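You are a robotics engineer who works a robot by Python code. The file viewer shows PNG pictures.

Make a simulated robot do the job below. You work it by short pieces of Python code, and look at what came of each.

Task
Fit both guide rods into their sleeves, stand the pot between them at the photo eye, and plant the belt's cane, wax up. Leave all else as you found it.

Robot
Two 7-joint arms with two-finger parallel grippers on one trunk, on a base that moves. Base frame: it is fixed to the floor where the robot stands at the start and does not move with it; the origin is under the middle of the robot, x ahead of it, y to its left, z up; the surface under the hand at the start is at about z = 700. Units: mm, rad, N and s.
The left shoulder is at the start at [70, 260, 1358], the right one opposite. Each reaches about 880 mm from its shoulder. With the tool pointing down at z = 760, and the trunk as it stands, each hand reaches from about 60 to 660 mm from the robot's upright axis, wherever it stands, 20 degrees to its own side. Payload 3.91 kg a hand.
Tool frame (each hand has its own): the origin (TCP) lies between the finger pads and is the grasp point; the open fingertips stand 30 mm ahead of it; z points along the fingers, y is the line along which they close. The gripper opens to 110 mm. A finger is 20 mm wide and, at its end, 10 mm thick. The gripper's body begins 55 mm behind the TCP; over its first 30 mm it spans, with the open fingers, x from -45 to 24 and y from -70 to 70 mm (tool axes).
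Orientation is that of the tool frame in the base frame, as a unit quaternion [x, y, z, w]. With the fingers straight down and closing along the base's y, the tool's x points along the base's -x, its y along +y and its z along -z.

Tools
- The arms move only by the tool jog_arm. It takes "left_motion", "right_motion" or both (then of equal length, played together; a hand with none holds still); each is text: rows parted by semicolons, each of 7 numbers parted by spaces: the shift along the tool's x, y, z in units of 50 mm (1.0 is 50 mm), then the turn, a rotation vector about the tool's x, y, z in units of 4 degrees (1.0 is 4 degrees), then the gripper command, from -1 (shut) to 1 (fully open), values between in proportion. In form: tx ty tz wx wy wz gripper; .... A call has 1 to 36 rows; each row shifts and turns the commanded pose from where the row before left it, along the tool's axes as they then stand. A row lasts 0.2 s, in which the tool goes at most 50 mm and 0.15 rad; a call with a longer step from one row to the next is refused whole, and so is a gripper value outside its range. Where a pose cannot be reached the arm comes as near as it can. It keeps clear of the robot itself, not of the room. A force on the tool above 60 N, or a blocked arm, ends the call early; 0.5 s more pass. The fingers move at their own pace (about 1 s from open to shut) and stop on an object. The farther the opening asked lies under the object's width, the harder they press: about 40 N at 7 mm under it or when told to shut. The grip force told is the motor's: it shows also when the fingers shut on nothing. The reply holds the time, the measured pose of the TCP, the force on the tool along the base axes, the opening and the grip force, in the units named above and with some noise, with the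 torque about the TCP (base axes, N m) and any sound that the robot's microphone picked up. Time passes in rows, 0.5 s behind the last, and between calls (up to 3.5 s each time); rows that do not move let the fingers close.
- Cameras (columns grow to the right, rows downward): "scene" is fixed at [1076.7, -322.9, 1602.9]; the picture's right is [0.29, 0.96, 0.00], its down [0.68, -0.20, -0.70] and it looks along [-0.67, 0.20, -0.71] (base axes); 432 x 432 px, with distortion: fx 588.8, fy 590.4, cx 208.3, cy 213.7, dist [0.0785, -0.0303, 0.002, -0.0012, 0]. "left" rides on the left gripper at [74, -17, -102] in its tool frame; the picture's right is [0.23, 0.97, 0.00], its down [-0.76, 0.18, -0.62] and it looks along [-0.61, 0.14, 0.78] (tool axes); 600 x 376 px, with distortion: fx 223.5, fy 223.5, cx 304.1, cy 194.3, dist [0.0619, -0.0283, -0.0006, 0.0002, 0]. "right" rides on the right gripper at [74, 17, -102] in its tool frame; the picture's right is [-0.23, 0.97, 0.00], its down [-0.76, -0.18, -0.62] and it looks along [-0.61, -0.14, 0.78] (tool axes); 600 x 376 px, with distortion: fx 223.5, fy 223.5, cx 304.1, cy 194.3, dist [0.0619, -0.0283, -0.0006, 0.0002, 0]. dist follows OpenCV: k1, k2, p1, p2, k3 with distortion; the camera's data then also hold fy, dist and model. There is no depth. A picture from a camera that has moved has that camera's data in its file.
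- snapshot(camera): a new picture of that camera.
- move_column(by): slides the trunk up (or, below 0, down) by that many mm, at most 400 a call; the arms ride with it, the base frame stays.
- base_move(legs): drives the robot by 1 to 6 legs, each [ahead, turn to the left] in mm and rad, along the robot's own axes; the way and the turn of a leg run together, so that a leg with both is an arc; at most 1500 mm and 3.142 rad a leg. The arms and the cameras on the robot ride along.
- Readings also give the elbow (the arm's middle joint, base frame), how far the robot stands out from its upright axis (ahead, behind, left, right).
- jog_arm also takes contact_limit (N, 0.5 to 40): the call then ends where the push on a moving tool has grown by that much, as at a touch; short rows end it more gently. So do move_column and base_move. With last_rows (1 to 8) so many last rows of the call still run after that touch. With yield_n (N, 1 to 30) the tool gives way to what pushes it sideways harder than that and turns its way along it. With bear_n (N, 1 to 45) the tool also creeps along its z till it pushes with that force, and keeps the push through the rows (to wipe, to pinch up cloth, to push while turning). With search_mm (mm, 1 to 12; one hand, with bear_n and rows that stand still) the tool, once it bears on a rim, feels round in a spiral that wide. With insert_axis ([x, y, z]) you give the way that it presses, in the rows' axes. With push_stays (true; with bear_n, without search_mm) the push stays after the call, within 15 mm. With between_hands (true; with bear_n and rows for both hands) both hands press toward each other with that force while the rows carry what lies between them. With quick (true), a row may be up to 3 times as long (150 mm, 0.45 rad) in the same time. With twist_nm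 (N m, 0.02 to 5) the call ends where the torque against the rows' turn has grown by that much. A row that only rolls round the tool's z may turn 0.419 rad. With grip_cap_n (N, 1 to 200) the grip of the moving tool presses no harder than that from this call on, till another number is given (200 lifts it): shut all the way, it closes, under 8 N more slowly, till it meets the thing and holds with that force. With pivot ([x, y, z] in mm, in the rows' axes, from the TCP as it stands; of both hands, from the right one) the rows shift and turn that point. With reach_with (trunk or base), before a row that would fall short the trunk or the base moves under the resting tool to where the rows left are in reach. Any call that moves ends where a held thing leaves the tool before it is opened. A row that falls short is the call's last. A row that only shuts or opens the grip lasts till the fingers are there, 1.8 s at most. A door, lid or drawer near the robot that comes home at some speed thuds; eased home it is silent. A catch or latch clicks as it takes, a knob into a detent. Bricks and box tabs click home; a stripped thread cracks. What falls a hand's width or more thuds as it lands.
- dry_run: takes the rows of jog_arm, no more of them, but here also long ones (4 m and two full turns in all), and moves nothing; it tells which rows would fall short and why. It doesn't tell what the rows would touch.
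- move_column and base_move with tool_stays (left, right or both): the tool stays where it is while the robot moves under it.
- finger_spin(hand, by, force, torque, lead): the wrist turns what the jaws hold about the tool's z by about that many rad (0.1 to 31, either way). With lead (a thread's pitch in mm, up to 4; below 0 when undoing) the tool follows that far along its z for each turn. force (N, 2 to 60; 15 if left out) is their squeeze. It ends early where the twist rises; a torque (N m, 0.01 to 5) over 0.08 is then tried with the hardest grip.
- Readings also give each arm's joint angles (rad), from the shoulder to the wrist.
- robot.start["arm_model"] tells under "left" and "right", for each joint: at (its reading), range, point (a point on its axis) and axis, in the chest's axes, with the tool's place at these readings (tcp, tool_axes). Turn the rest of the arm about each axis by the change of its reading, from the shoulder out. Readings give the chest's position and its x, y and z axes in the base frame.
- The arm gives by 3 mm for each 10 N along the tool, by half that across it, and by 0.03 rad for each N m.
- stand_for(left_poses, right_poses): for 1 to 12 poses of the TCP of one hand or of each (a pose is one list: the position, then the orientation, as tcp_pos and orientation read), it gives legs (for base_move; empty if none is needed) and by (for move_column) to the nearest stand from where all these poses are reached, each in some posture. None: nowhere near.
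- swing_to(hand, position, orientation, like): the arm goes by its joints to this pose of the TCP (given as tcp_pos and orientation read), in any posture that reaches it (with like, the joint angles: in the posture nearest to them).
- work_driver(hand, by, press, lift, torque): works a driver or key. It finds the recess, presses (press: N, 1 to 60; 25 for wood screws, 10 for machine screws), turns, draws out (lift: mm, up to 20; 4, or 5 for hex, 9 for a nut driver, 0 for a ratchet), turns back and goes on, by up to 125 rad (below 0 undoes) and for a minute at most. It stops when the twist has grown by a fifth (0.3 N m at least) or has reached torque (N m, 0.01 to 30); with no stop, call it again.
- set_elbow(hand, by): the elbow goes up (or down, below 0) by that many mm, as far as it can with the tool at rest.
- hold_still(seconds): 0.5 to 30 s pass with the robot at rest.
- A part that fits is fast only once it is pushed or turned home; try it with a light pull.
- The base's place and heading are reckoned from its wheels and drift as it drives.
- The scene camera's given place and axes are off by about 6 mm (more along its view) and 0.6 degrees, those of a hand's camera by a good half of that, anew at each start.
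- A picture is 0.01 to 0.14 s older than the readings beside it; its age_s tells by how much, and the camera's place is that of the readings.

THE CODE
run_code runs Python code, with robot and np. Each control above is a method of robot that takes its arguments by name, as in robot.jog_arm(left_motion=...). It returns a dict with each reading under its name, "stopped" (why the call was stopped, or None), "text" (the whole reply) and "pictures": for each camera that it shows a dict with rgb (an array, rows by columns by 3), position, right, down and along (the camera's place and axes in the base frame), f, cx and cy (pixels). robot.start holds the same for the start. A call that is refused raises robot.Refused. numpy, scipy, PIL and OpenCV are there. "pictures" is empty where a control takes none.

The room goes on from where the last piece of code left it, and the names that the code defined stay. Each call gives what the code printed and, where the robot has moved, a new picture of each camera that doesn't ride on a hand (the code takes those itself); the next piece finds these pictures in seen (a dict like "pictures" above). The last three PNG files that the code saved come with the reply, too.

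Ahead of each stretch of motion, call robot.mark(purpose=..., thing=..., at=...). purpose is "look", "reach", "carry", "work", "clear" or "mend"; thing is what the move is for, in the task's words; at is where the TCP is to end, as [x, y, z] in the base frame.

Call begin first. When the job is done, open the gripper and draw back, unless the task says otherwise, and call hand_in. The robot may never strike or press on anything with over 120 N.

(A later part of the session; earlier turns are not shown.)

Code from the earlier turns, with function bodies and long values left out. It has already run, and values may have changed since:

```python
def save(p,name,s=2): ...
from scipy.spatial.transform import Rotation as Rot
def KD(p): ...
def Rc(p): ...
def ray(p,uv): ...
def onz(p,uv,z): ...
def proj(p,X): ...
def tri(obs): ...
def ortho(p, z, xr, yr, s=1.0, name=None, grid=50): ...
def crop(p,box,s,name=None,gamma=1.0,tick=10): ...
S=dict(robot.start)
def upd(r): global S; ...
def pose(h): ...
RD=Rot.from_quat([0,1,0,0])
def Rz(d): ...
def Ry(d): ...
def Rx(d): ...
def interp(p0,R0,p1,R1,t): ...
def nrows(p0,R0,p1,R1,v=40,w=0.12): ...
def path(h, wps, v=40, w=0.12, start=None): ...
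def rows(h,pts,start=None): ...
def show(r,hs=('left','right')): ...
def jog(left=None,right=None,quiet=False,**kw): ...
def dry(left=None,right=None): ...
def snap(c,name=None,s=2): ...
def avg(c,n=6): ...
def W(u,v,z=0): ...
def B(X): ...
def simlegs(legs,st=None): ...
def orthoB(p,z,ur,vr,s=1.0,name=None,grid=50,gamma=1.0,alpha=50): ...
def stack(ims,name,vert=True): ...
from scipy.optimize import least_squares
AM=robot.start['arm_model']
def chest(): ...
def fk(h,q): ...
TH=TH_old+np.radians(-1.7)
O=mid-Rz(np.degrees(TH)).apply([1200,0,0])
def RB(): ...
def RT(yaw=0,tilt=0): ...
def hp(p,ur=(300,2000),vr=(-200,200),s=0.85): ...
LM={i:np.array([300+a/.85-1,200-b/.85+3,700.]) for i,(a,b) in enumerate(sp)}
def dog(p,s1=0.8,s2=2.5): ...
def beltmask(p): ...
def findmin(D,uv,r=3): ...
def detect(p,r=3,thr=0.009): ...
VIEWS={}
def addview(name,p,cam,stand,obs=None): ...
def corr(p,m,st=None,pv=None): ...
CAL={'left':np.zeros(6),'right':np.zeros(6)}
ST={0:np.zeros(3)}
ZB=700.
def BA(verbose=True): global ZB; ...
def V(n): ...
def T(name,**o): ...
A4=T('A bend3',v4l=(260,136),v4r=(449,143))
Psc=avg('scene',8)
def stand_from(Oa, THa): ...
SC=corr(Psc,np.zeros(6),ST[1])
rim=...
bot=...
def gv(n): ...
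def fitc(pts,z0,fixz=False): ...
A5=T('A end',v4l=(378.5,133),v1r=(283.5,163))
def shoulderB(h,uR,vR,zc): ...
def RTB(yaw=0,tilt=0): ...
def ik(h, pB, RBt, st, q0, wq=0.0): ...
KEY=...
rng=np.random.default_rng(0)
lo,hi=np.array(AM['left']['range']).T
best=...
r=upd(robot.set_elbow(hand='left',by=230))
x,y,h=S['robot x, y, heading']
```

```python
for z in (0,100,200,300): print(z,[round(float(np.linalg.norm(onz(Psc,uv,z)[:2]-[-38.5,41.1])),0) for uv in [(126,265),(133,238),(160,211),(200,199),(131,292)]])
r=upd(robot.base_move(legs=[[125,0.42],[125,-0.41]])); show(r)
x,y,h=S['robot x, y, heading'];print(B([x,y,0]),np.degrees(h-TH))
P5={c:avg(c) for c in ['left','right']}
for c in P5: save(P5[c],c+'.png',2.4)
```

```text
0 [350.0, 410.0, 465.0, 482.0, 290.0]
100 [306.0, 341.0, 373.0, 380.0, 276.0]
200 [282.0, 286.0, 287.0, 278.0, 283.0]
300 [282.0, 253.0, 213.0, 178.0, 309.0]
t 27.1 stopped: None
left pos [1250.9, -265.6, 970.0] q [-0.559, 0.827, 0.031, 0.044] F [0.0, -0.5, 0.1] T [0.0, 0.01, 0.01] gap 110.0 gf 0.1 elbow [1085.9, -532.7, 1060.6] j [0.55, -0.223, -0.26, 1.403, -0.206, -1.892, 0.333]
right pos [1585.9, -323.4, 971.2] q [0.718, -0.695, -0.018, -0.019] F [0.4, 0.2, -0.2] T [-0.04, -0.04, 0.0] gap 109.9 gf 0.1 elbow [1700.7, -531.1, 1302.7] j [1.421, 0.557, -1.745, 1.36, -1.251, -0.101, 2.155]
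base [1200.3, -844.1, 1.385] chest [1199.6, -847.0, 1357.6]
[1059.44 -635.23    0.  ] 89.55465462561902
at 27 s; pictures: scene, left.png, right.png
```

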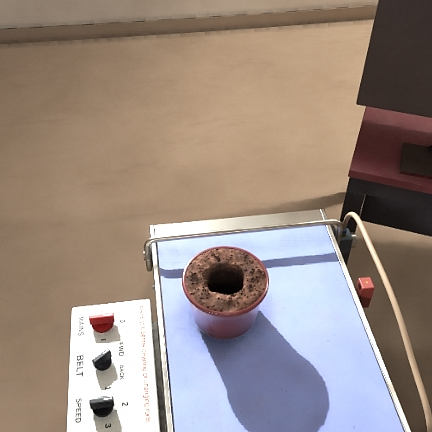

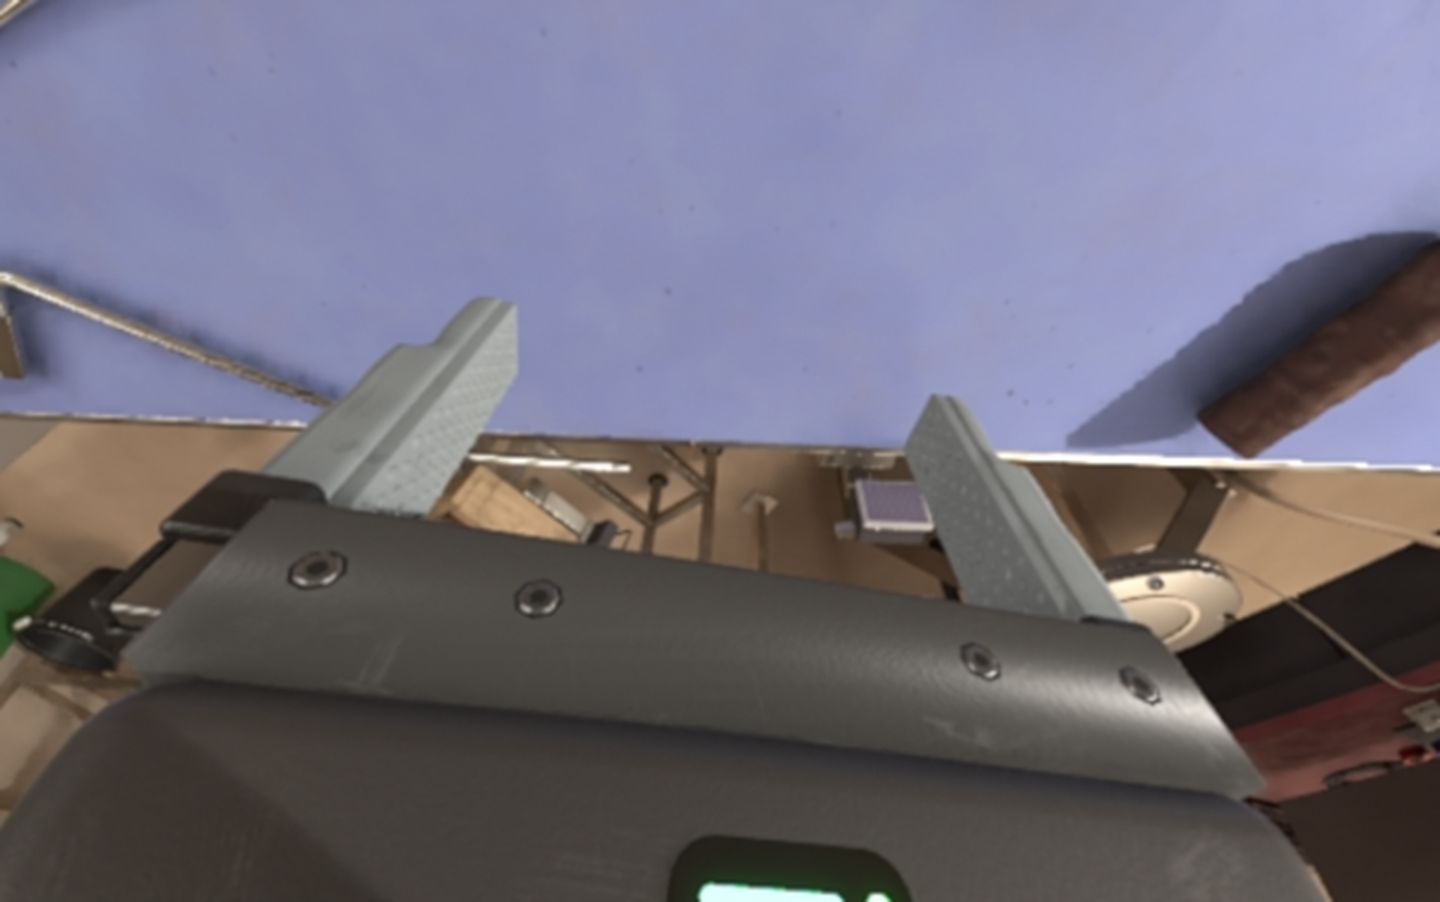

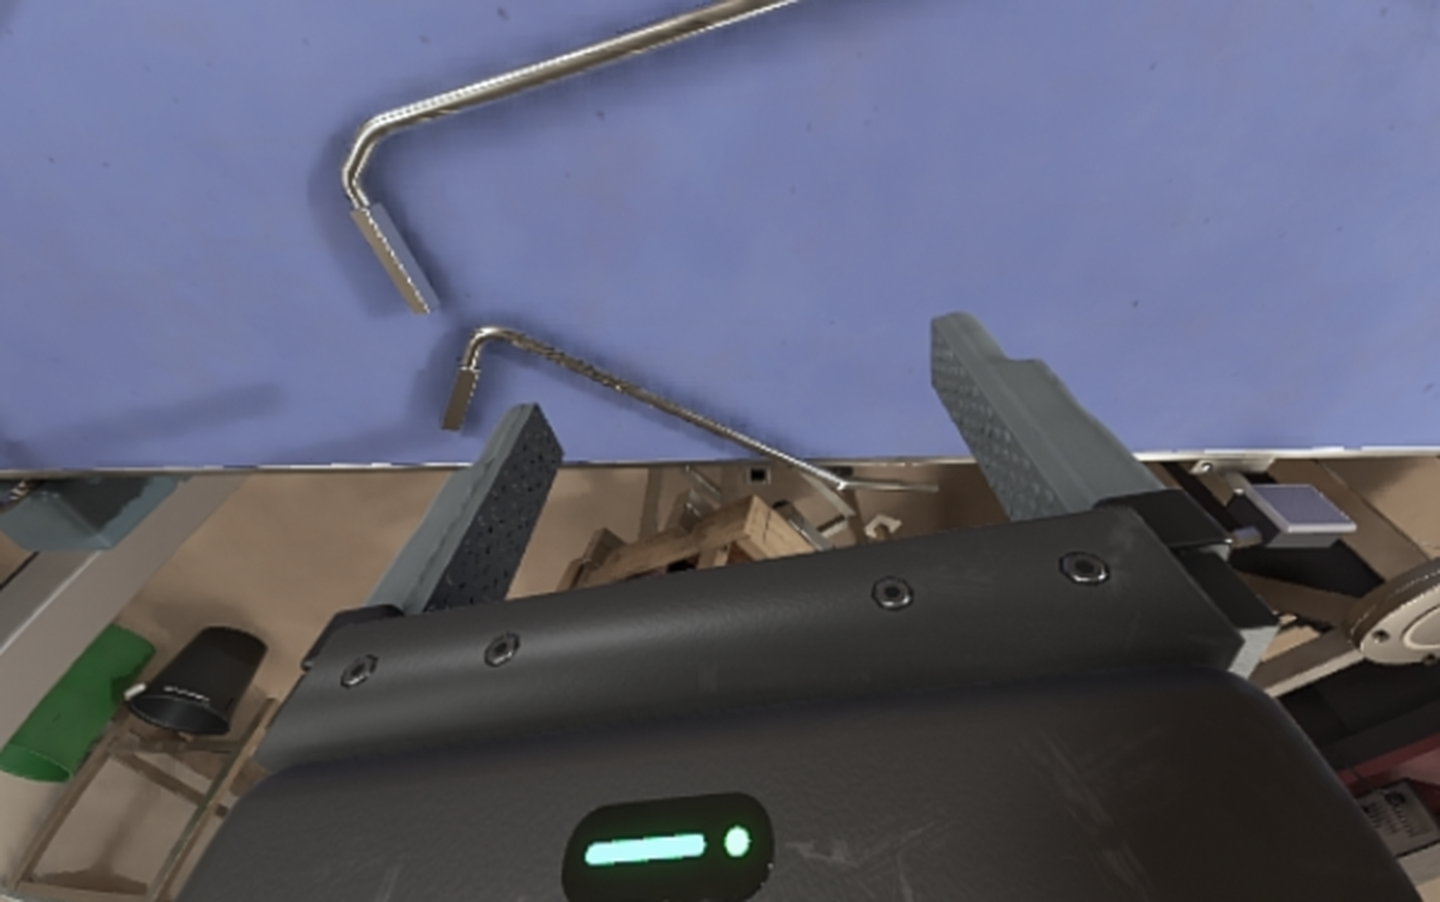

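```python
def register(ps,st0,rng_=16):
    # coarse search of odometry offset from speck responses
    Ds=[(dog(p),beltmask(p),p,c) for c,p in ps.items()]
    X=np.array([W(*LM[k]) for k in LM if isinstance(k,int)]);best=(0,None)
    for dt in np.radians(np.arange(-1,1.01,.2)):
        for dx in np.arange(-rng_,rng_+1,2):
            for dy in np.arange(-rng_,rng_+1,2):
                st=st0+[dx,dy,dt];sc=0
                for D,M,p,c in Ds:
                    uv=proj(corr(p,CAL[c],st),X);ok=np.isfinite(uv).all(1)
                    uv=np.round(uv[ok]).astype(int);uv=uv[(uv[:,0]>=0)&(uv[:,0]<600)&(uv[:,1]>=0)&(uv[:,1]<376)]
                    sc+=(np.clip(-D[uv[:,1],uv[:,0]],-.03,.03)*M[uv[:,1],uv[:,0]]).sum()
                if sc>best[0]: best=(sc,st)
    print('reg',best);return best[1]
ST[2]=register(P5,np.zeros(3))
for c in P5: addview('5'+c[0],P5[c],c,2,detect(corr(P5[c],CAL[c],ST[2]),r=2))
assert np.abs(ST[2][:2]).max()<15
r=upd(robot.base_move(legs=[[130,0]])); show(r)
x,y,h=S['robot x, y, heading'];print(B([x,y,0]),np.degrees(h-TH))
P6={c:avg(c) for c in ['left','right']}
for c in P6: save(P6[c],c+'.png',2.4)
ST[3]=register(P6,ST[2],8)
for c in P6: addview('6'+c[0],P6[c],c,3,detect(corr(P6[c],CAL[c],ST[3]),r=2))
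BA()
```

```text
reg (np.float32(0.54072714), array([ 0., -2.,  0.]))
t 28.5 stopped: None
left pos [1275.0, -137.4, 970.6] q [-0.559, 0.827, 0.031, 0.044] F [0.1, -0.1, -0.1] T [0.0, -0.01, 0.02] gap 110.0 gf 0.1 elbow [1111.9, -401.0, 1061.1] j [0.55, -0.223, -0.26, 1.403, -0.206, -1.892, 0.333]
right pos [1610.2, -196.7, 971.9] q [0.718, -0.696, -0.019, -0.019] F [-0.1, -0.9, 0.7] T [0.01, 0.03, 0.01] gap 109.9 gf 0.0 elbow [1725.3, -400.7, 1302.3] j [1.421, 0.557, -1.745, 1.361, -1.251, -0.101, 2.155]
base [1225.6, -718.2, 1.38] chest [1224.5, -719.3, 1357.6]
[1062.04 -506.84    0.  ] 89.2681757280536
reg (np.float32(0.20140278), array([-2., -2., -0.]))
3l 16 rms 0.14 []
3r 19 rms 0.21 [(3, 1.0)]
4l 13 rms 0.08 []
4r 22 rms 0.09 []
1l 3 rms 0.10 []
1r 7 rms 0.25 []
5l 10 rms 0.09 []
5r 15 rms 0.07 []
6l 5 rms 0.18 []
6r 2 rms 0.08 []
left [1.51 0.6  0.72] [-0.09 -0.02  0.08] sd [1.84 1.09 1.02] [0.07 0.09 0.08]
right [-0.07 -2.07 -4.13] [ 0.02 -0.12  0.03] sd [1.76 1.12 0.98] [0.06 0.08 0.09]
zb 699.9289367757864 1.1099115610287893 {0: (array([0., 0.]), np.float64(0.0)), 1: (array([ 20.68, -45.31]), np.float64(-1.43)), 2: (array([-1.16, -3.26]), np.float64(0.11)), 3: (array([-1.03, -4.01]), np.float64(0.21))}
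at 29 s; pictures: scene, left.png, right.png
```

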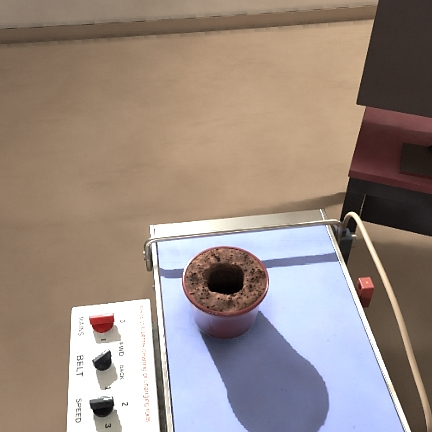

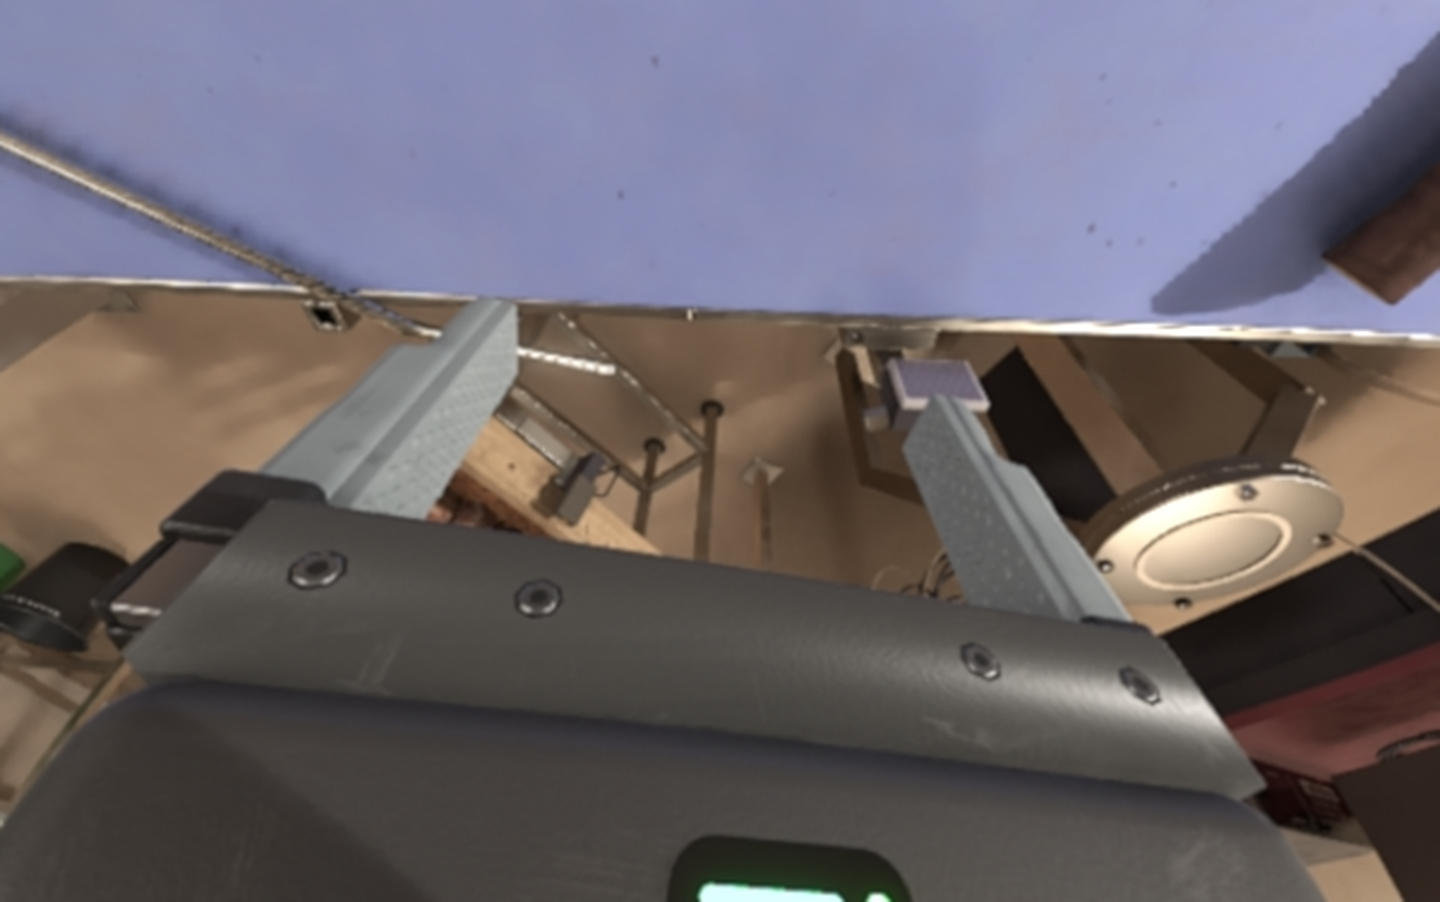

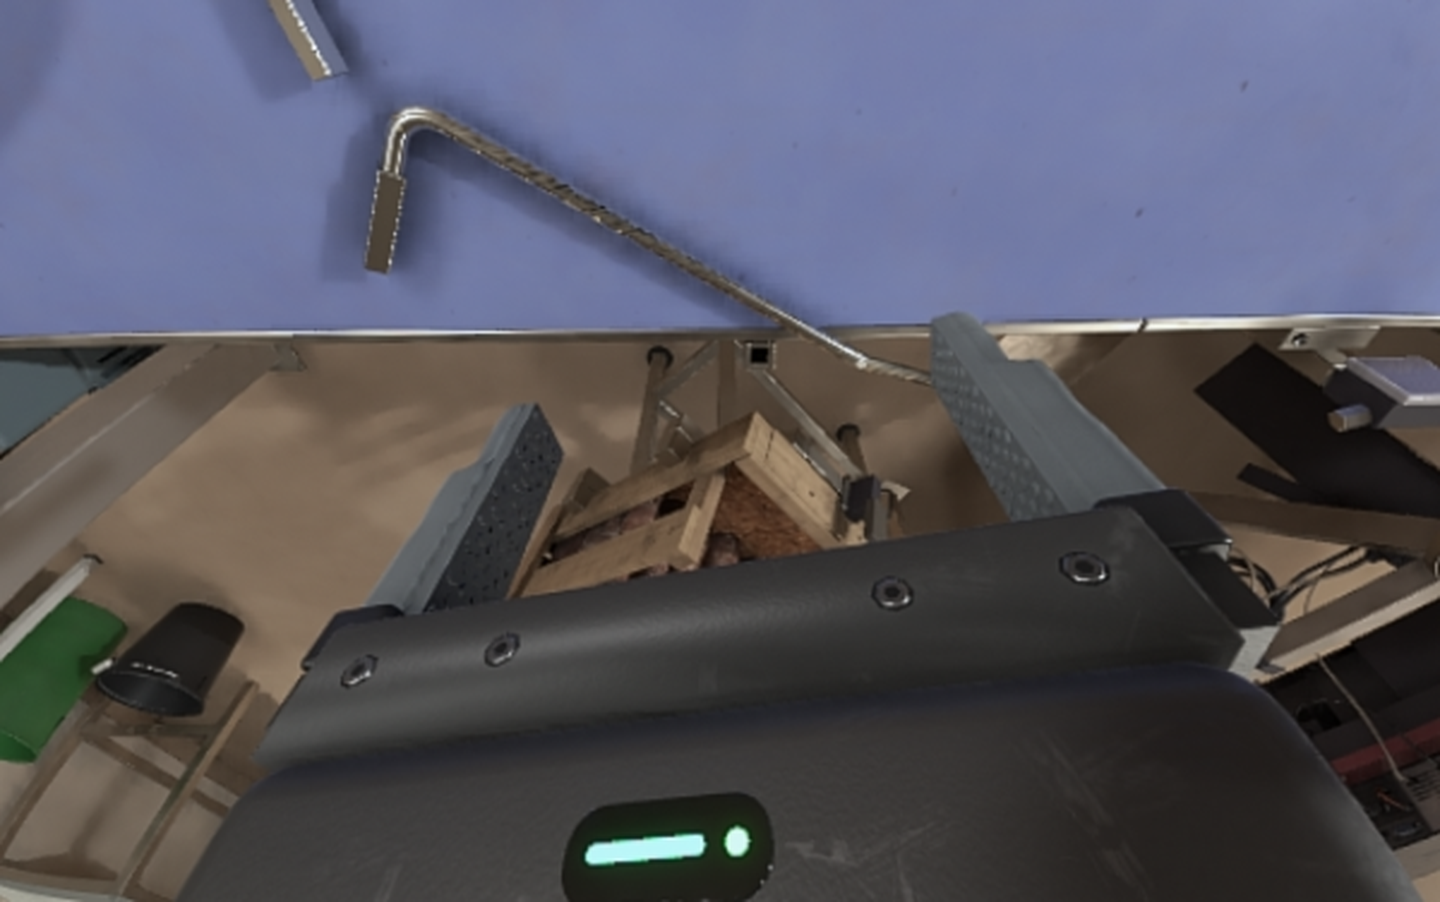

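```python
from scipy import ndimage, sparse
def allspecks(p,thr=0.008):
    D=dog(p);M=beltmask(p);mn=(ndimage.minimum_filter(D,7)==D)&(D<-thr)&(M>0);o=[]
    for v,u in zip(*np.nonzero(mn)):
        if u<4 or v<4 or u>595 or v>371: continue
        hxx=D[v,u-1]-2*D[v,u]+D[v,u+1];hyy=D[v-1,u]-2*D[v,u]+D[v+1,u];hxy=(D[v+1,u+1]+D[v-1,u-1]-D[v-1,u+1]-D[v+1,u-1])/4
        det=hxx*hyy-hxy**2
        if det<=0 or (hxx+hyy)**2/det>6.5: continue
        f=findmin(D,(u,v),0)
        if f: o.append(f[0])
    return o
def grow(names,tol=2.5):
    C=[]
    for n in names:
        q=V(n)
        if 'sp' not in VIEWS[n]: VIEWS[n]['sp']=allspecks(q)
        for uv in VIEWS[n]['sp']:
            X=B(onz(q,uv,ZB))
            if abs(X[1])<170 and np.linalg.norm(W(*X)-q['position'])<800: C.append((n,uv,X))
    used=set()
    for i,(n,uv,X) in enumerate(C):
        ks=[k for k in LM if isinstance(k,int)];d=np.array([np.linalg.norm(LM[k][:2]-X[:2]) for k in ks])
        if d.min()<tol: VIEWS[n]['obs'][ks[d.argmin()]]=uv;continue
        if d.min()<8: continue
        m=[j for j,(n2,uv2,X2) in enumerate(C) if n2!=n and np.linalg.norm(X2-X)<tol]
        if m:
            k=max(ks)+1;LM[k]=np.mean([X]+[C[j][2] for j in m],0);VIEWS[n]['obs'][k]=uv
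            for j in m: VIEWS[C[j][0]]['obs'][k]=C[j][1]
VIEWS['3r']['obs'].pop(3,None)
grow(['3l','3r','4l','4r','5l','5r','6l','6r'],3.0)
print(len(LM),{n:len(v['obs']) for n,v in VIEWS.items()})
a=stack([crop(P6['left'],(110,108,160,152),10,gamma=.8,tick=5),crop(P6['right'],(292,126,342,170),10,gamma=.8,tick=5),crop(P5['right'],(292,176,342,220),10,gamma=.8,tick=5)],'a.png',False)
stack([crop(P6['right'],(105,0,205,125),7,gamma=.8),crop(P5['right'],(125,35,235,190),6,gamma=.8)],'b.png',False)
```

```text
64 {'3l': 24, '3r': 25, '4l': 14, '4r': 32, '1l': 3, '1r': 7, '0l': 0, '0r': 0, '5l': 29, '5r': 35, '6l': 21, '6r': 15}
at 29 s; pictures: a.png, b.png
```

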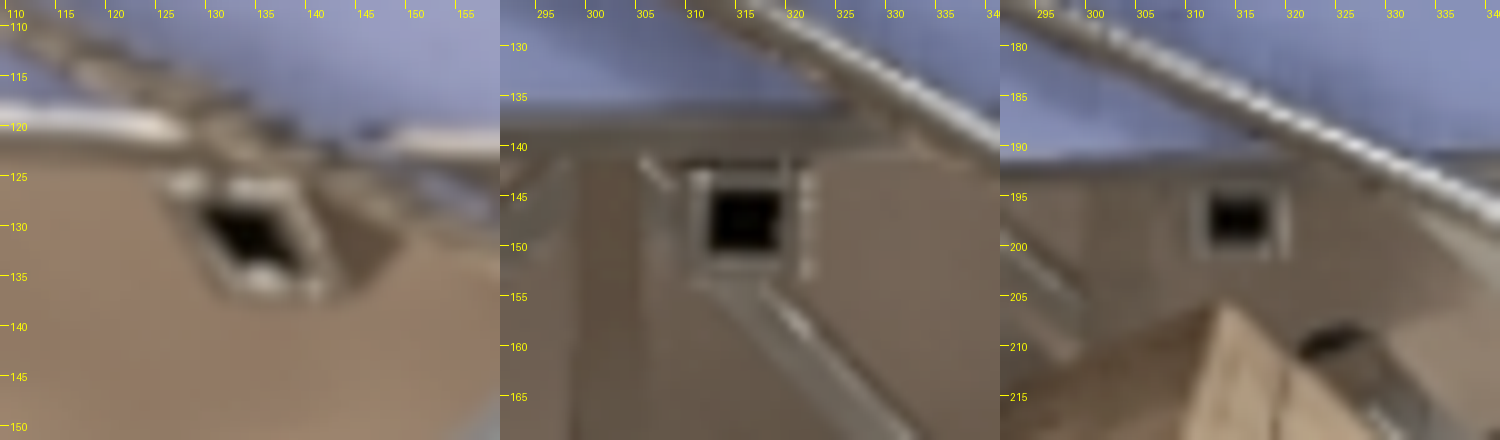

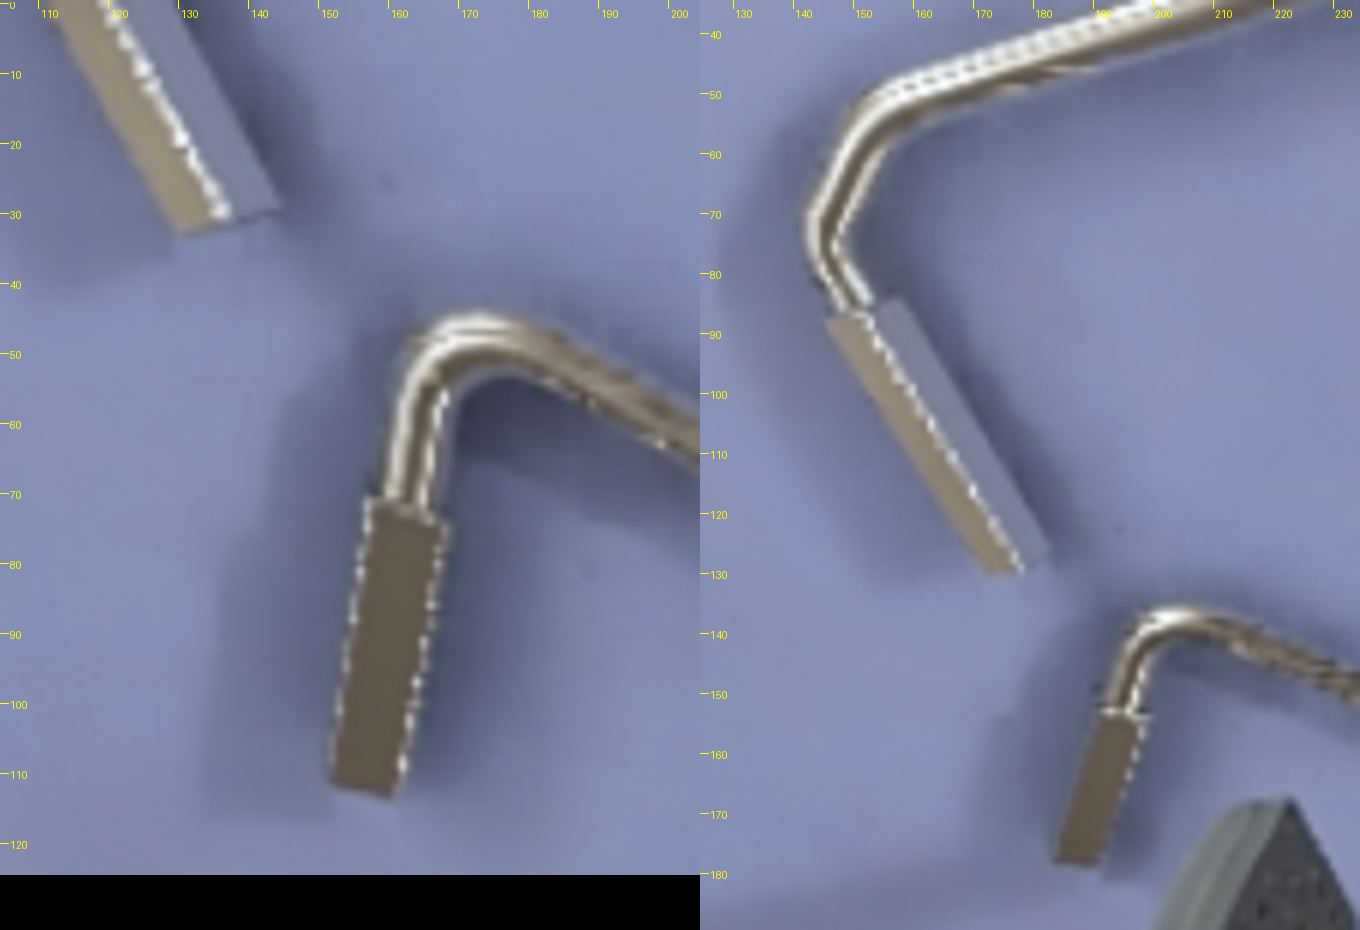

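```python
def rebase(s):
    # make stand s the reference (label 0); belt frame follows
    global O,TH
    c0=W(1200,0,700);a=ST[s].copy()
    Ts={k:(Rot.from_rotvec([0,0,v[2]]),np.array([v[0],v[1],0])) for k,v in ST.items()}
    fwd=lambda k,X:c0+Ts[k][0].apply(X-c0)+Ts[k][1]
    inv=lambda k,X:c0+Ts[k][0].inv().apply(X-c0-Ts[k][1])
    O=inv(s,O);TH=TH-a[2];c1=W(1200,0,700)
    new={k:np.array([*(inv(s,fwd(k,c1))-c1)[:2],ST[k][2]-a[2]]) for k in ST}
    sw=lambda k:0 if k==s else (s if k==0 else k)
    for k in new: ST[sw(k)]=new[k]
    for v in VIEWS.values(): v['stand']=sw(v['stand'])
rebase(3)
def addlm(k,**o):
    LM[k]=T(k,**o)
    for n,uv in o.items(): VIEWS[n[1:]]['obs'][k]=np.array(uv,float)
addlm('SF',v6l=(134.3,130.8),v6r=(316,147.5),v5r=(315.4,197.4))
addlm('SN',v4l=(255.2,115),v4r=(444.8,122.3))
import time;t=time.time();BA();print(time.time()-t,LM['SF'],LM['SN'])
T('crate corner',v6r=(313.5,171),v5r=(314,205.7),v5l=(200,193))
ims=[orthoB(V(n),LM[k][2],(LM[k][0]-25,LM[k][0]+25),(LM[k][1]-25,LM[k][1]+25),7,grid=10) for n,k in [('6r','SF'),('6l','SF'),('4l','SN'),('4r','SN')]]
stack(ims,'a.png',False)
stack([orthoB(V(n),709,(1480,1620),(-110,150),4,grid=10,alpha=30) for n in ['6r','5r']],'b.png',False)
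stack([orthoB(V(n),708,(1200,1620),(0,250),2.5,grid=20,alpha=30) for n in ['6r','6l']],'c.png')
```

```text
SF [1321.2   209.27  685.31] [1.0, 0.7, 0.4]
SN [1149.45 -207.01  686.33] [0.1, 0.1]
3l 24 rms 0.24 [(14, 1.0), (24, 0.8)]
3r 25 rms 0.14 []
4l 15 rms 0.08 []
4r 33 rms 0.16 [(23, 0.9)]
1l 3 rms 0.10 []
1r 7 rms 0.25 []
5l 29 rms 0.10 []
5r 36 rms 0.13 []
6l 22 rms 0.14 []
6r 16 rms 0.11 []
left [1.93 0.37 0.58] [-0.09 -0.02  0.05] sd [1.8  1.06 0.98] [0.06 0.08 0.08]
right [ 0.35 -2.4  -4.2 ] [ 0.01 -0.12  0.01] sd [1.74 1.08 0.95] [0.05 0.08 0.08]
zb 699.7361787497385 1.050328514324161 {0: (array([0., 0.]), np.float64(0.0)), 1: (array([ 22.1 , -41.55]), np.float64(-1.56)), 2: (array([0.34, 1.06]), np.float64(-0.03)), 3: (array([1.65, 4.32]), np.float64(-0.15))}
14.204402685165405 [1321.03  208.71  686.33] [1149.84 -206.95  686.25]
crate corner [1318.68  343.63  577.14] [1.2, 1.2, 0.2]
at 29 s; pictures: a.png, b.png, c.png
```

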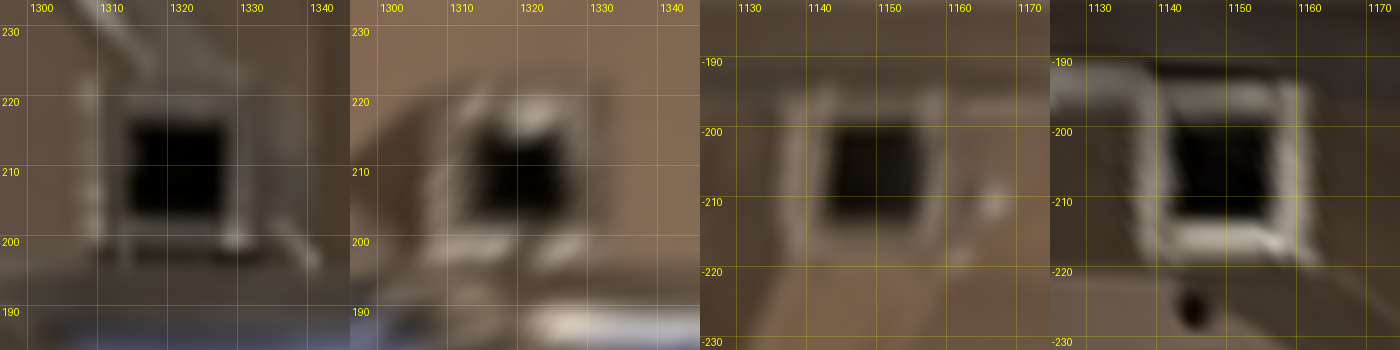

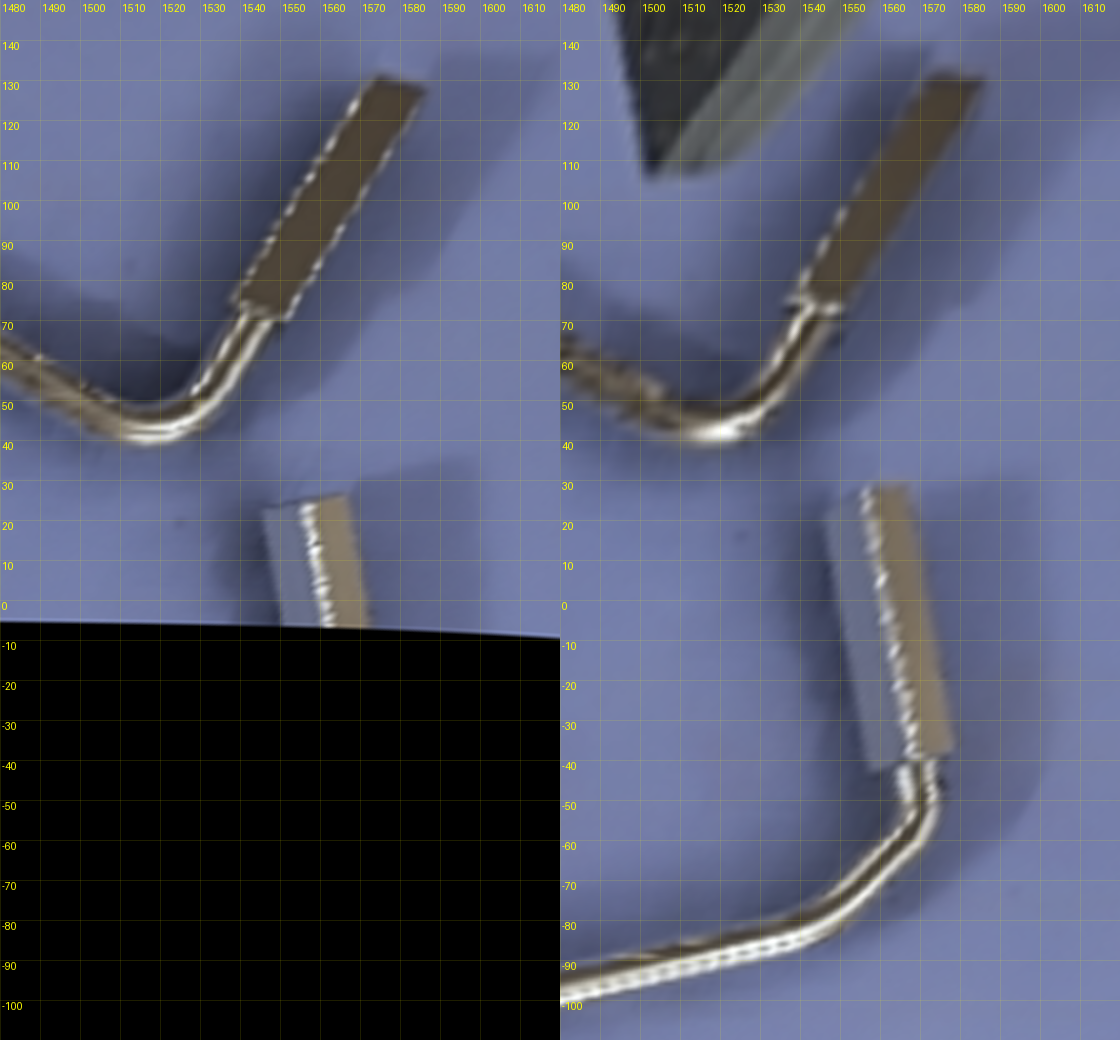

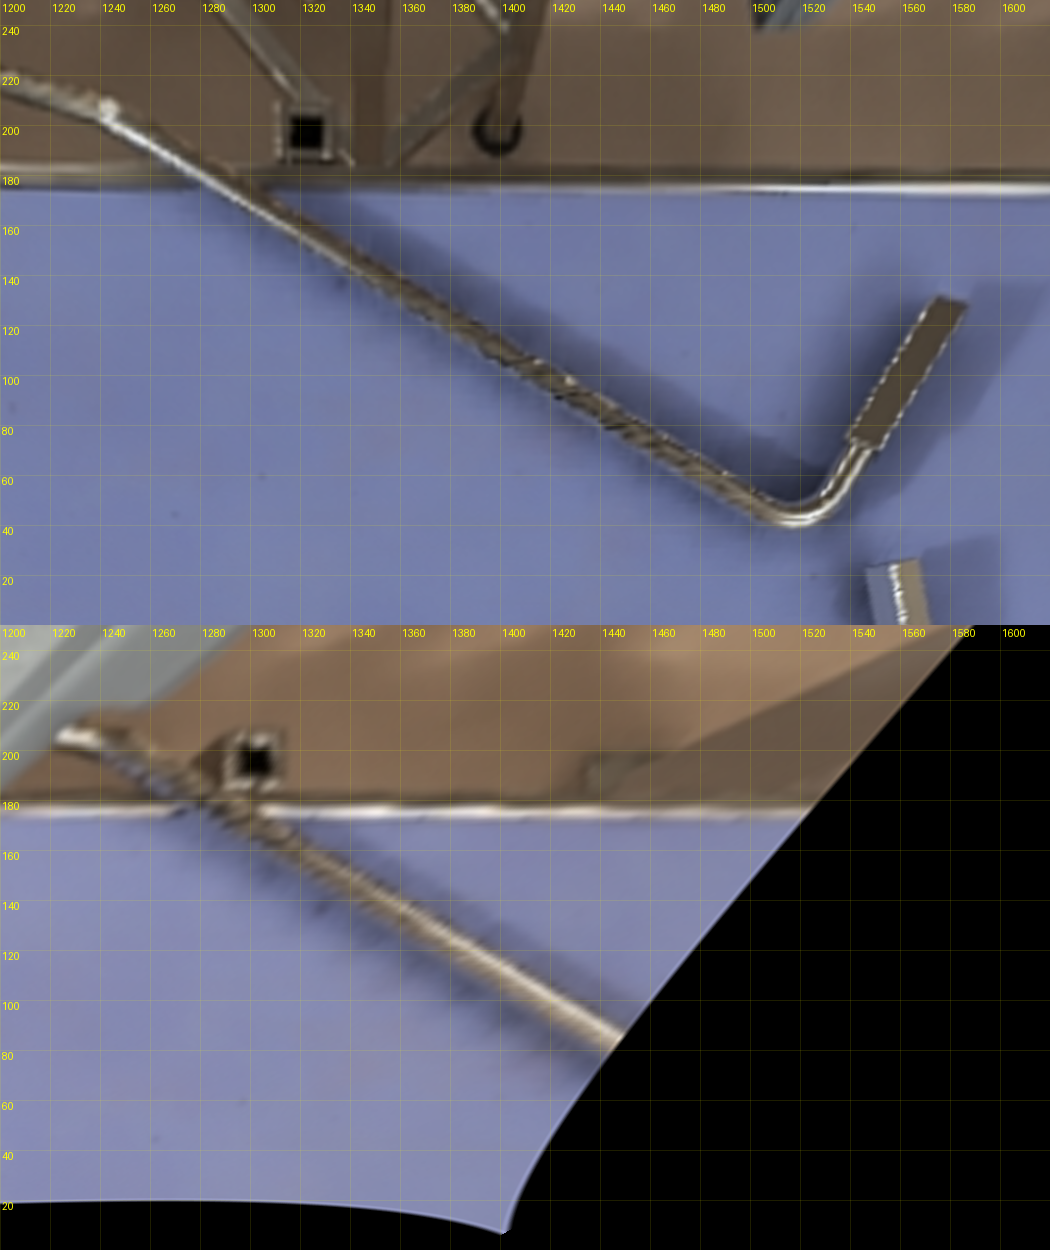

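```python
def RodR(az,roll,pitch=0):
    # az: heading of the rod's long arm away from peg (belt frame); roll 90 = peg down, 0 = lying
    return Rz(az)*Ry(-pitch)*Rx(roll-90)
G_pick=Rot.from_matrix(np.array([[-1,0,0],[0,0,1],[0,1,0.]]).T)
G_top=Rot.from_matrix(np.array([[1,0,0],[0,-1,0],[0,0,-1.]]).T)
print(RodR(149.3,0).as_matrix().T)
def tool(org,Rr,G,s,d): 
    R=Rr*G; return np.array(org,float)+Rr.apply([s,0,0])-R.apply([0,0,d]),R
def WP(p,R,*a): return (W(*p),RB()*R,*a)
def poseB(h):
    p,R=pose(h);return B(p),RB().inv()*R
STND=(1062,-507,1128,89.3)
Rh=RodR(152,35);orgH=np.array([1100,-20,860.])-Rh.apply([185,0,0])
LK=[('wait',*tool(orgH,Rh,G_top,215,130)),('take',*tool(orgH,Rh,G_top,215,15)),('fitB',(957,-113,745),RodR(154,90)*G_top),('pickA',(1033,102,731),RodR(204,90)*G_top),('fitA',(1077,122,755),RodR(199,90)*G_top),('pot',(300,-59,790),RTB(0))]
RK=[('pickB',(1390,118,731),RodR(149.3,0)*G_pick),('give',*tool(orgH,Rh,G_pick,155,24)),('pickA',(1311,-138,731),RodR(193,0)*G_pick),('setA',(1033,102,731),RodR(204,0)*G_pick)]
for h,KK in (('left',LK),('right',RK)):
  for n,p,R in KK:
    sol=[]
    for i in range(14):
        q0=np.array([1.2,.6,-1.5,1.4,-.8,-.5,0])+rng.normal(0,1,7)*[.5,.4,.6,.3,.5,.7,1.8]
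        q,e,pts=ik(h,p,R,STND,q0,.3)
        if e<1: sol.append((pts[3][2],q,pts[3]))
    sol.sort(key=lambda a:a[0]);print(h,n,p,len(sol))
    for s_ in sol[::3]+sol[-1:]: print('    ',s_[1],s_[2].round())
```

```text
[[-0.86  0.51  0.  ]
 [-0.   -0.   -1.  ]
 [-0.51 -0.86  0.  ]]
left wait [1023.52  -99.94  934.56] 0
left take [1067.74  -16.76  868.6 ] 11
     [ 0.4   0.14 -0.81  2.2  -0.06 -1.48 -1.05] [ 776. -267.  788.]
     [ 1.48  0.14 -1.77  2.18 -1.42 -1.15  1.53] [ 783.  -57. 1087.]
     [ 1.48  0.14 -1.77  2.18 -1.42 -1.15  1.53] [ 783.  -57. 1087.]
     [ 1.62  0.09 -1.95  2.18 -1.24 -1.13  1.58] [ 801.  -54. 1135.]
     [ 1.71  0.04 -2.07  2.19 -1.12 -1.12  1.62] [ 819.  -57. 1167.]
left fitB (957, -113, 745) 12
     [ 1.38  0.28 -1.78  2.03 -1.42 -0.28  1.31] [ 732.  -69. 1052.]
     [ 1.38  0.28 -1.78  2.03 -1.42 -0.28  1.31] [ 732.  -69. 1052.]
     [ 1.38  0.28 -1.78  2.03 -1.42 -0.28  1.31] [ 732.  -69. 1052.]
     [ 1.53  0.23 -2.    2.05 -1.19 -0.23  1.34] [ 748.  -59. 1101.]
     [ 1.58  0.21 -2.07  2.05 -1.12 -0.21  1.35] [ 756.  -57. 1117.]
left pickA (1033, 102, 731) 12
     [ 0.96 -0.23 -0.08  0.6  -1.42 -1.64  0.51] [ 897. -115.  944.]
     [ 1.32 -0.13 -1.51  0.6  -1.42 -0.22  1.14] [ 887.  -75. 1038.]
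     [ 1.33 -0.13 -1.54  0.61 -1.41 -0.19  1.15] [ 887.  -74. 1040.]
     [ 1.37 -0.13 -1.71  0.67 -1.35 -0.03  1.24] [ 885.  -71. 1051.]
     [ 1.59 -0.18 -2.39  0.96 -0.86  0.45  1.73] [ 895.  -66. 1114.]
left fitA (1077, 122, 755) 14
     [ 0.83 -0.34 -0.24  0.9  -0.2  -1.78 -0.62] [ 938. -153.  911.]
     [ 1.53 -0.35 -2.4   0.58 -1.    0.63  1.48] [ 956.  -89. 1090.]
     [ 1.53 -0.35 -2.41  0.58 -1.    0.63  1.49] [ 956.  -89. 1090.]
     [ 1.58 -0.34 -2.51  0.69 -0.85  0.68  1.64] [ 951.  -85. 1105.]
     [ 1.58 -0.34 -2.52  0.7  -0.85  0.68  1.65] [ 951.  -85. 1106.]
     [ 1.58 -0.34 -2.52  0.7  -0.85  0.68  1.65] [ 951.  -85. 1106.]
left pot (300, -59, 790) 10
     [ 0.66  0.7   0.71  0.92 -0.06 -1.85 -0.88] [ 545. -242.  925.]
     [ 1.5   0.98 -2.26  0.39 -1.18  0.67  1.14] [ 504. -202. 1091.]
     [ 1.59  1.03 -2.41  0.57 -1.06  0.67  1.3 ] [ 492. -216. 1110.]
     [ 1.65  1.03 -2.52  0.64 -0.98  0.7   1.39] [ 489. -220. 1119.]
     [ 1.65  1.03 -2.52  0.64 -0.98  0.7   1.39] [ 489. -220. 1119.]
right pickB (1390, 118, 731) 13
     [ 0.68  0.04  0.21  1.21 -0.32 -1.9  -0.93] [1347. -180.  853.]
     [ 1.3   0.45 -1.45  0.86 -1.42 -0.19  0.9 ] [1463.  -99. 1038.]
     [ 1.34  0.45 -1.57  0.89 -1.37 -0.1   0.95] [1465.  -97. 1048.]
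     [ 1.56  0.41 -2.18  1.06 -1.01  0.27  1.25] [1456.  -86. 1106.]
     [ 1.66  0.35 -2.5   1.14 -0.74  0.41  1.46] [1438.  -79. 1136.]
     [ 1.66  0.35 -2.5   1.14 -0.74  0.41  1.46] [1438.  -79. 1136.]
right give [1132.95  -21.93  879.66] 11
     [ 1.62  0.2  -1.73  1.32 -1.42  0.69  1.61] [1374.  -64. 1141.]
     [ 1.62  0.2  -1.73  1.32 -1.42  0.69  1.61] [1374.  -64. 1141.]
     [ 1.62  0.2  -1.73  1.32 -1.42  0.69  1.61] [1374.  -64. 1141.]
     [ 1.74  0.19 -1.99  1.41 -1.11  0.83  1.75] [1372.  -68. 1181.]
     [ 1.8   0.18 -2.1   1.44 -0.96  0.88  1.83] [1369.  -70. 1199.]
right pickA (1311, -138, 731) 13
     [ 1.29  0.68 -1.74  2.2  -1.42 -0.37  1.27] [1541. -143. 1038.]
     [ 1.29  0.68 -1.74  2.2  -1.42 -0.37  1.27] [1541. -143. 1038.]
     [ 1.37  0.67 -1.85  2.2  -1.33 -0.37  1.27] [1537. -136. 1056.]
     [ 1.45  0.64 -1.98  2.2  -1.23 -0.36  1.28] [1531. -127. 1078.]
     [ 1.53  0.61 -2.11  2.21 -1.12 -0.35  1.29] [1521. -118. 1099.]
     [ 1.53  0.61 -2.11  2.21 -1.12 -0.35  1.29] [1521. -118. 1099.]
right setA (1033, 102, 731) 2
     [ 0.88 -0.35 -0.19  0.71 -0.77 -1.67 -0.84] [1191. -146.  928.]
     [ 0.88 -0.35 -0.19  0.71 -0.77 -1.67 -0.84] [1191. -146.  928.]
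at 29 s; pictures: none, as the robot has not moved
```

```python
Rh=RodR(149,40);orgH=np.array([1130,30,870.])-Rh.apply([185,0,0])
q0=np.array([1.6,0.1,-1.95,2.0,-1.2,-.9,1.5])
for n,(p,R) in [('wait',tool(orgH,Rh,G_top,215,110)),('take',tool(orgH,Rh,G_top,215,15))]:
    q,e,pts=ik('left',p,R,STND,q0,.3);print(n,p,q,e,pts[3])
    if n=='wait': qW,pW,RW=q,p,R
pG,RG=tool(orgH,Rh,G_pick,155,24)
print(ik('right',pG,RG,STND,np.array([1.7,.2,-2,1.4,-1.1,.8,1.7]),.3)[:2])
up=np.array([0,0,230.])
Rp=RodR(149.3,0)*G_pick
pp=path('right',[WP(up+[1390,118,790],Rp,0),WP(up+[1390,118,731],Rp,0),WP(up+[1390,118,850],Rp,0),WP(up+pG,RG,0)])
print(len(pp));dry(right=pp)
pp=path('right',[WP(up+[1311,-138,731],RodR(193,0)*G_pick,0,6),WP(up+[1060,114,760],RodR(204,0)*G_pick,0,6),WP(up+[1060,114,731],RodR(204,0)*G_pick,0,1),WP(up+[1033,102,731],RodR(204,0)*G_pick,0,3)])
print(len(pp));dry(right=pp)
```

```text
wait [1060.89  -26.78  940.71] [ 1.83  0.14 -1.85  2.3  -1.26 -0.83  1.62] 0.00029743884262683053 [ 785.29  -65.5  1218.07]
take [1098.37   35.6   879.64] [ 1.65  0.16 -1.89  1.97 -0.89 -0.86  1.08] 0.0006646221274050361 [ 775.87  -55.7  1147.16]
(array([ 1.78,  0.12, -2.22,  1.12, -1.08,  1.15,  1.58]), np.float64(0.0007216548934221385))
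19
every row is in reach
16
right hand would fall short: row 13, 14, 15, 16 (row 13: the arm would meet the other arm; short by 24.0 mm and 0.0 rad; the last pose is in reach with the trunk moved by -250.0 mm; with reach_with the robot looks for a place from which the rows are in reach)
at 29 s; pictures: scene
```

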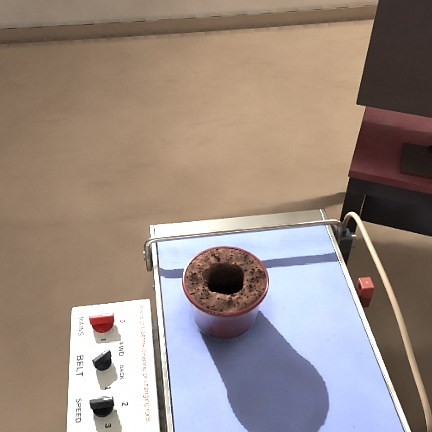

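```python
robot.mark(purpose='reach',thing='short guide rod',at=list(W(*pW)))
r=upd(robot.swing_to(hand='left',position=list(W(*(pW+up))),orientation=list((RB()*RW).as_quat()),like=list(qW)));show(r,['left'])
assert r['stopped'] is None
print(B(S['left_elbow']))
assert S['left_elbow'][2]>1200
robot.mark(purpose='reach',thing='short guide rod',at=list(W(1390,118,731)))
def gq(mm): return mm/55.-1
r=jog(right=path('right',[WP(up+[1390,118,785],Rp,gq(40),8)]))
assert r['stopped'] is None
r=upd(robot.move_column(by=-230));show(r)
P7={c:avg(c) for c in ['left','right']}
for c in P7: save(P7[c],c+'.png',2.4); addview('7'+c[0],P7[c],c,0,{})
```

```text
t 31.8 stopped: None
left pos [1310.4, -241.4, 1169.1] q [0.32, 0.848, 0.395, 0.15] F [0.1, -0.1, -0.1] T [0.01, -0.02, 0.0] gap 110.0 gf 0.1 elbow [1025.7, -234.7, 1454.2] j [1.847, 0.138, -1.866, 2.285, -1.206, -0.827, 1.581]
base [1225.6, -718.2, 1.38] chest [1225.7, -716.1, 1358.8]
[ 779.62  -72.04 1454.2 ]
t 33.8 stopped: None
right pos [1660.0, -154.4, 1016.0] q [0.937, -0.35, 0.001, -0.001] F [0.2, -0.2, -0.1] T [-0.05, 0.0, -0.01] gap 40.6 gf 0.1 elbow [1704.1, -378.7, 1346.4] j [1.569, 0.478, -1.916, 1.073, -1.262, 0.159, 1.15]
base [1225.6, -718.2, 1.38] chest [1225.6, -716.1, 1358.7]
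  > right joints allow a turn about the tool's z of: [1.92, -4.363]
t 37.3 stopped: None
left pos [1311.7, -241.4, 941.3] q [0.32, 0.848, 0.395, 0.149] F [0.0, -0.5, 0.1] T [0.01, 0.01, -0.01] gap 110.0 gf 0.0 elbow [1029.8, -234.9, 1225.1] j [1.847, 0.133, -1.869, 2.283, -1.208, -0.829, 1.583]
right pos [1658.9, -156.5, 785.7] q [0.936, -0.351, 0.002, -0.001] F [-0.2, -0.2, -0.1] T [0.0, 0.0, 0.03] gap 40.6 gf 0.1 elbow [1704.4, -379.7, 1119.8] j [1.576, 0.476, -1.944, 1.084, -1.243, 0.171, 1.168]
base [1225.6, -718.2, 1.38] chest [1225.2, -716.3, 1129.4]
at 37 s; pictures: scene, left.png, right.png
```

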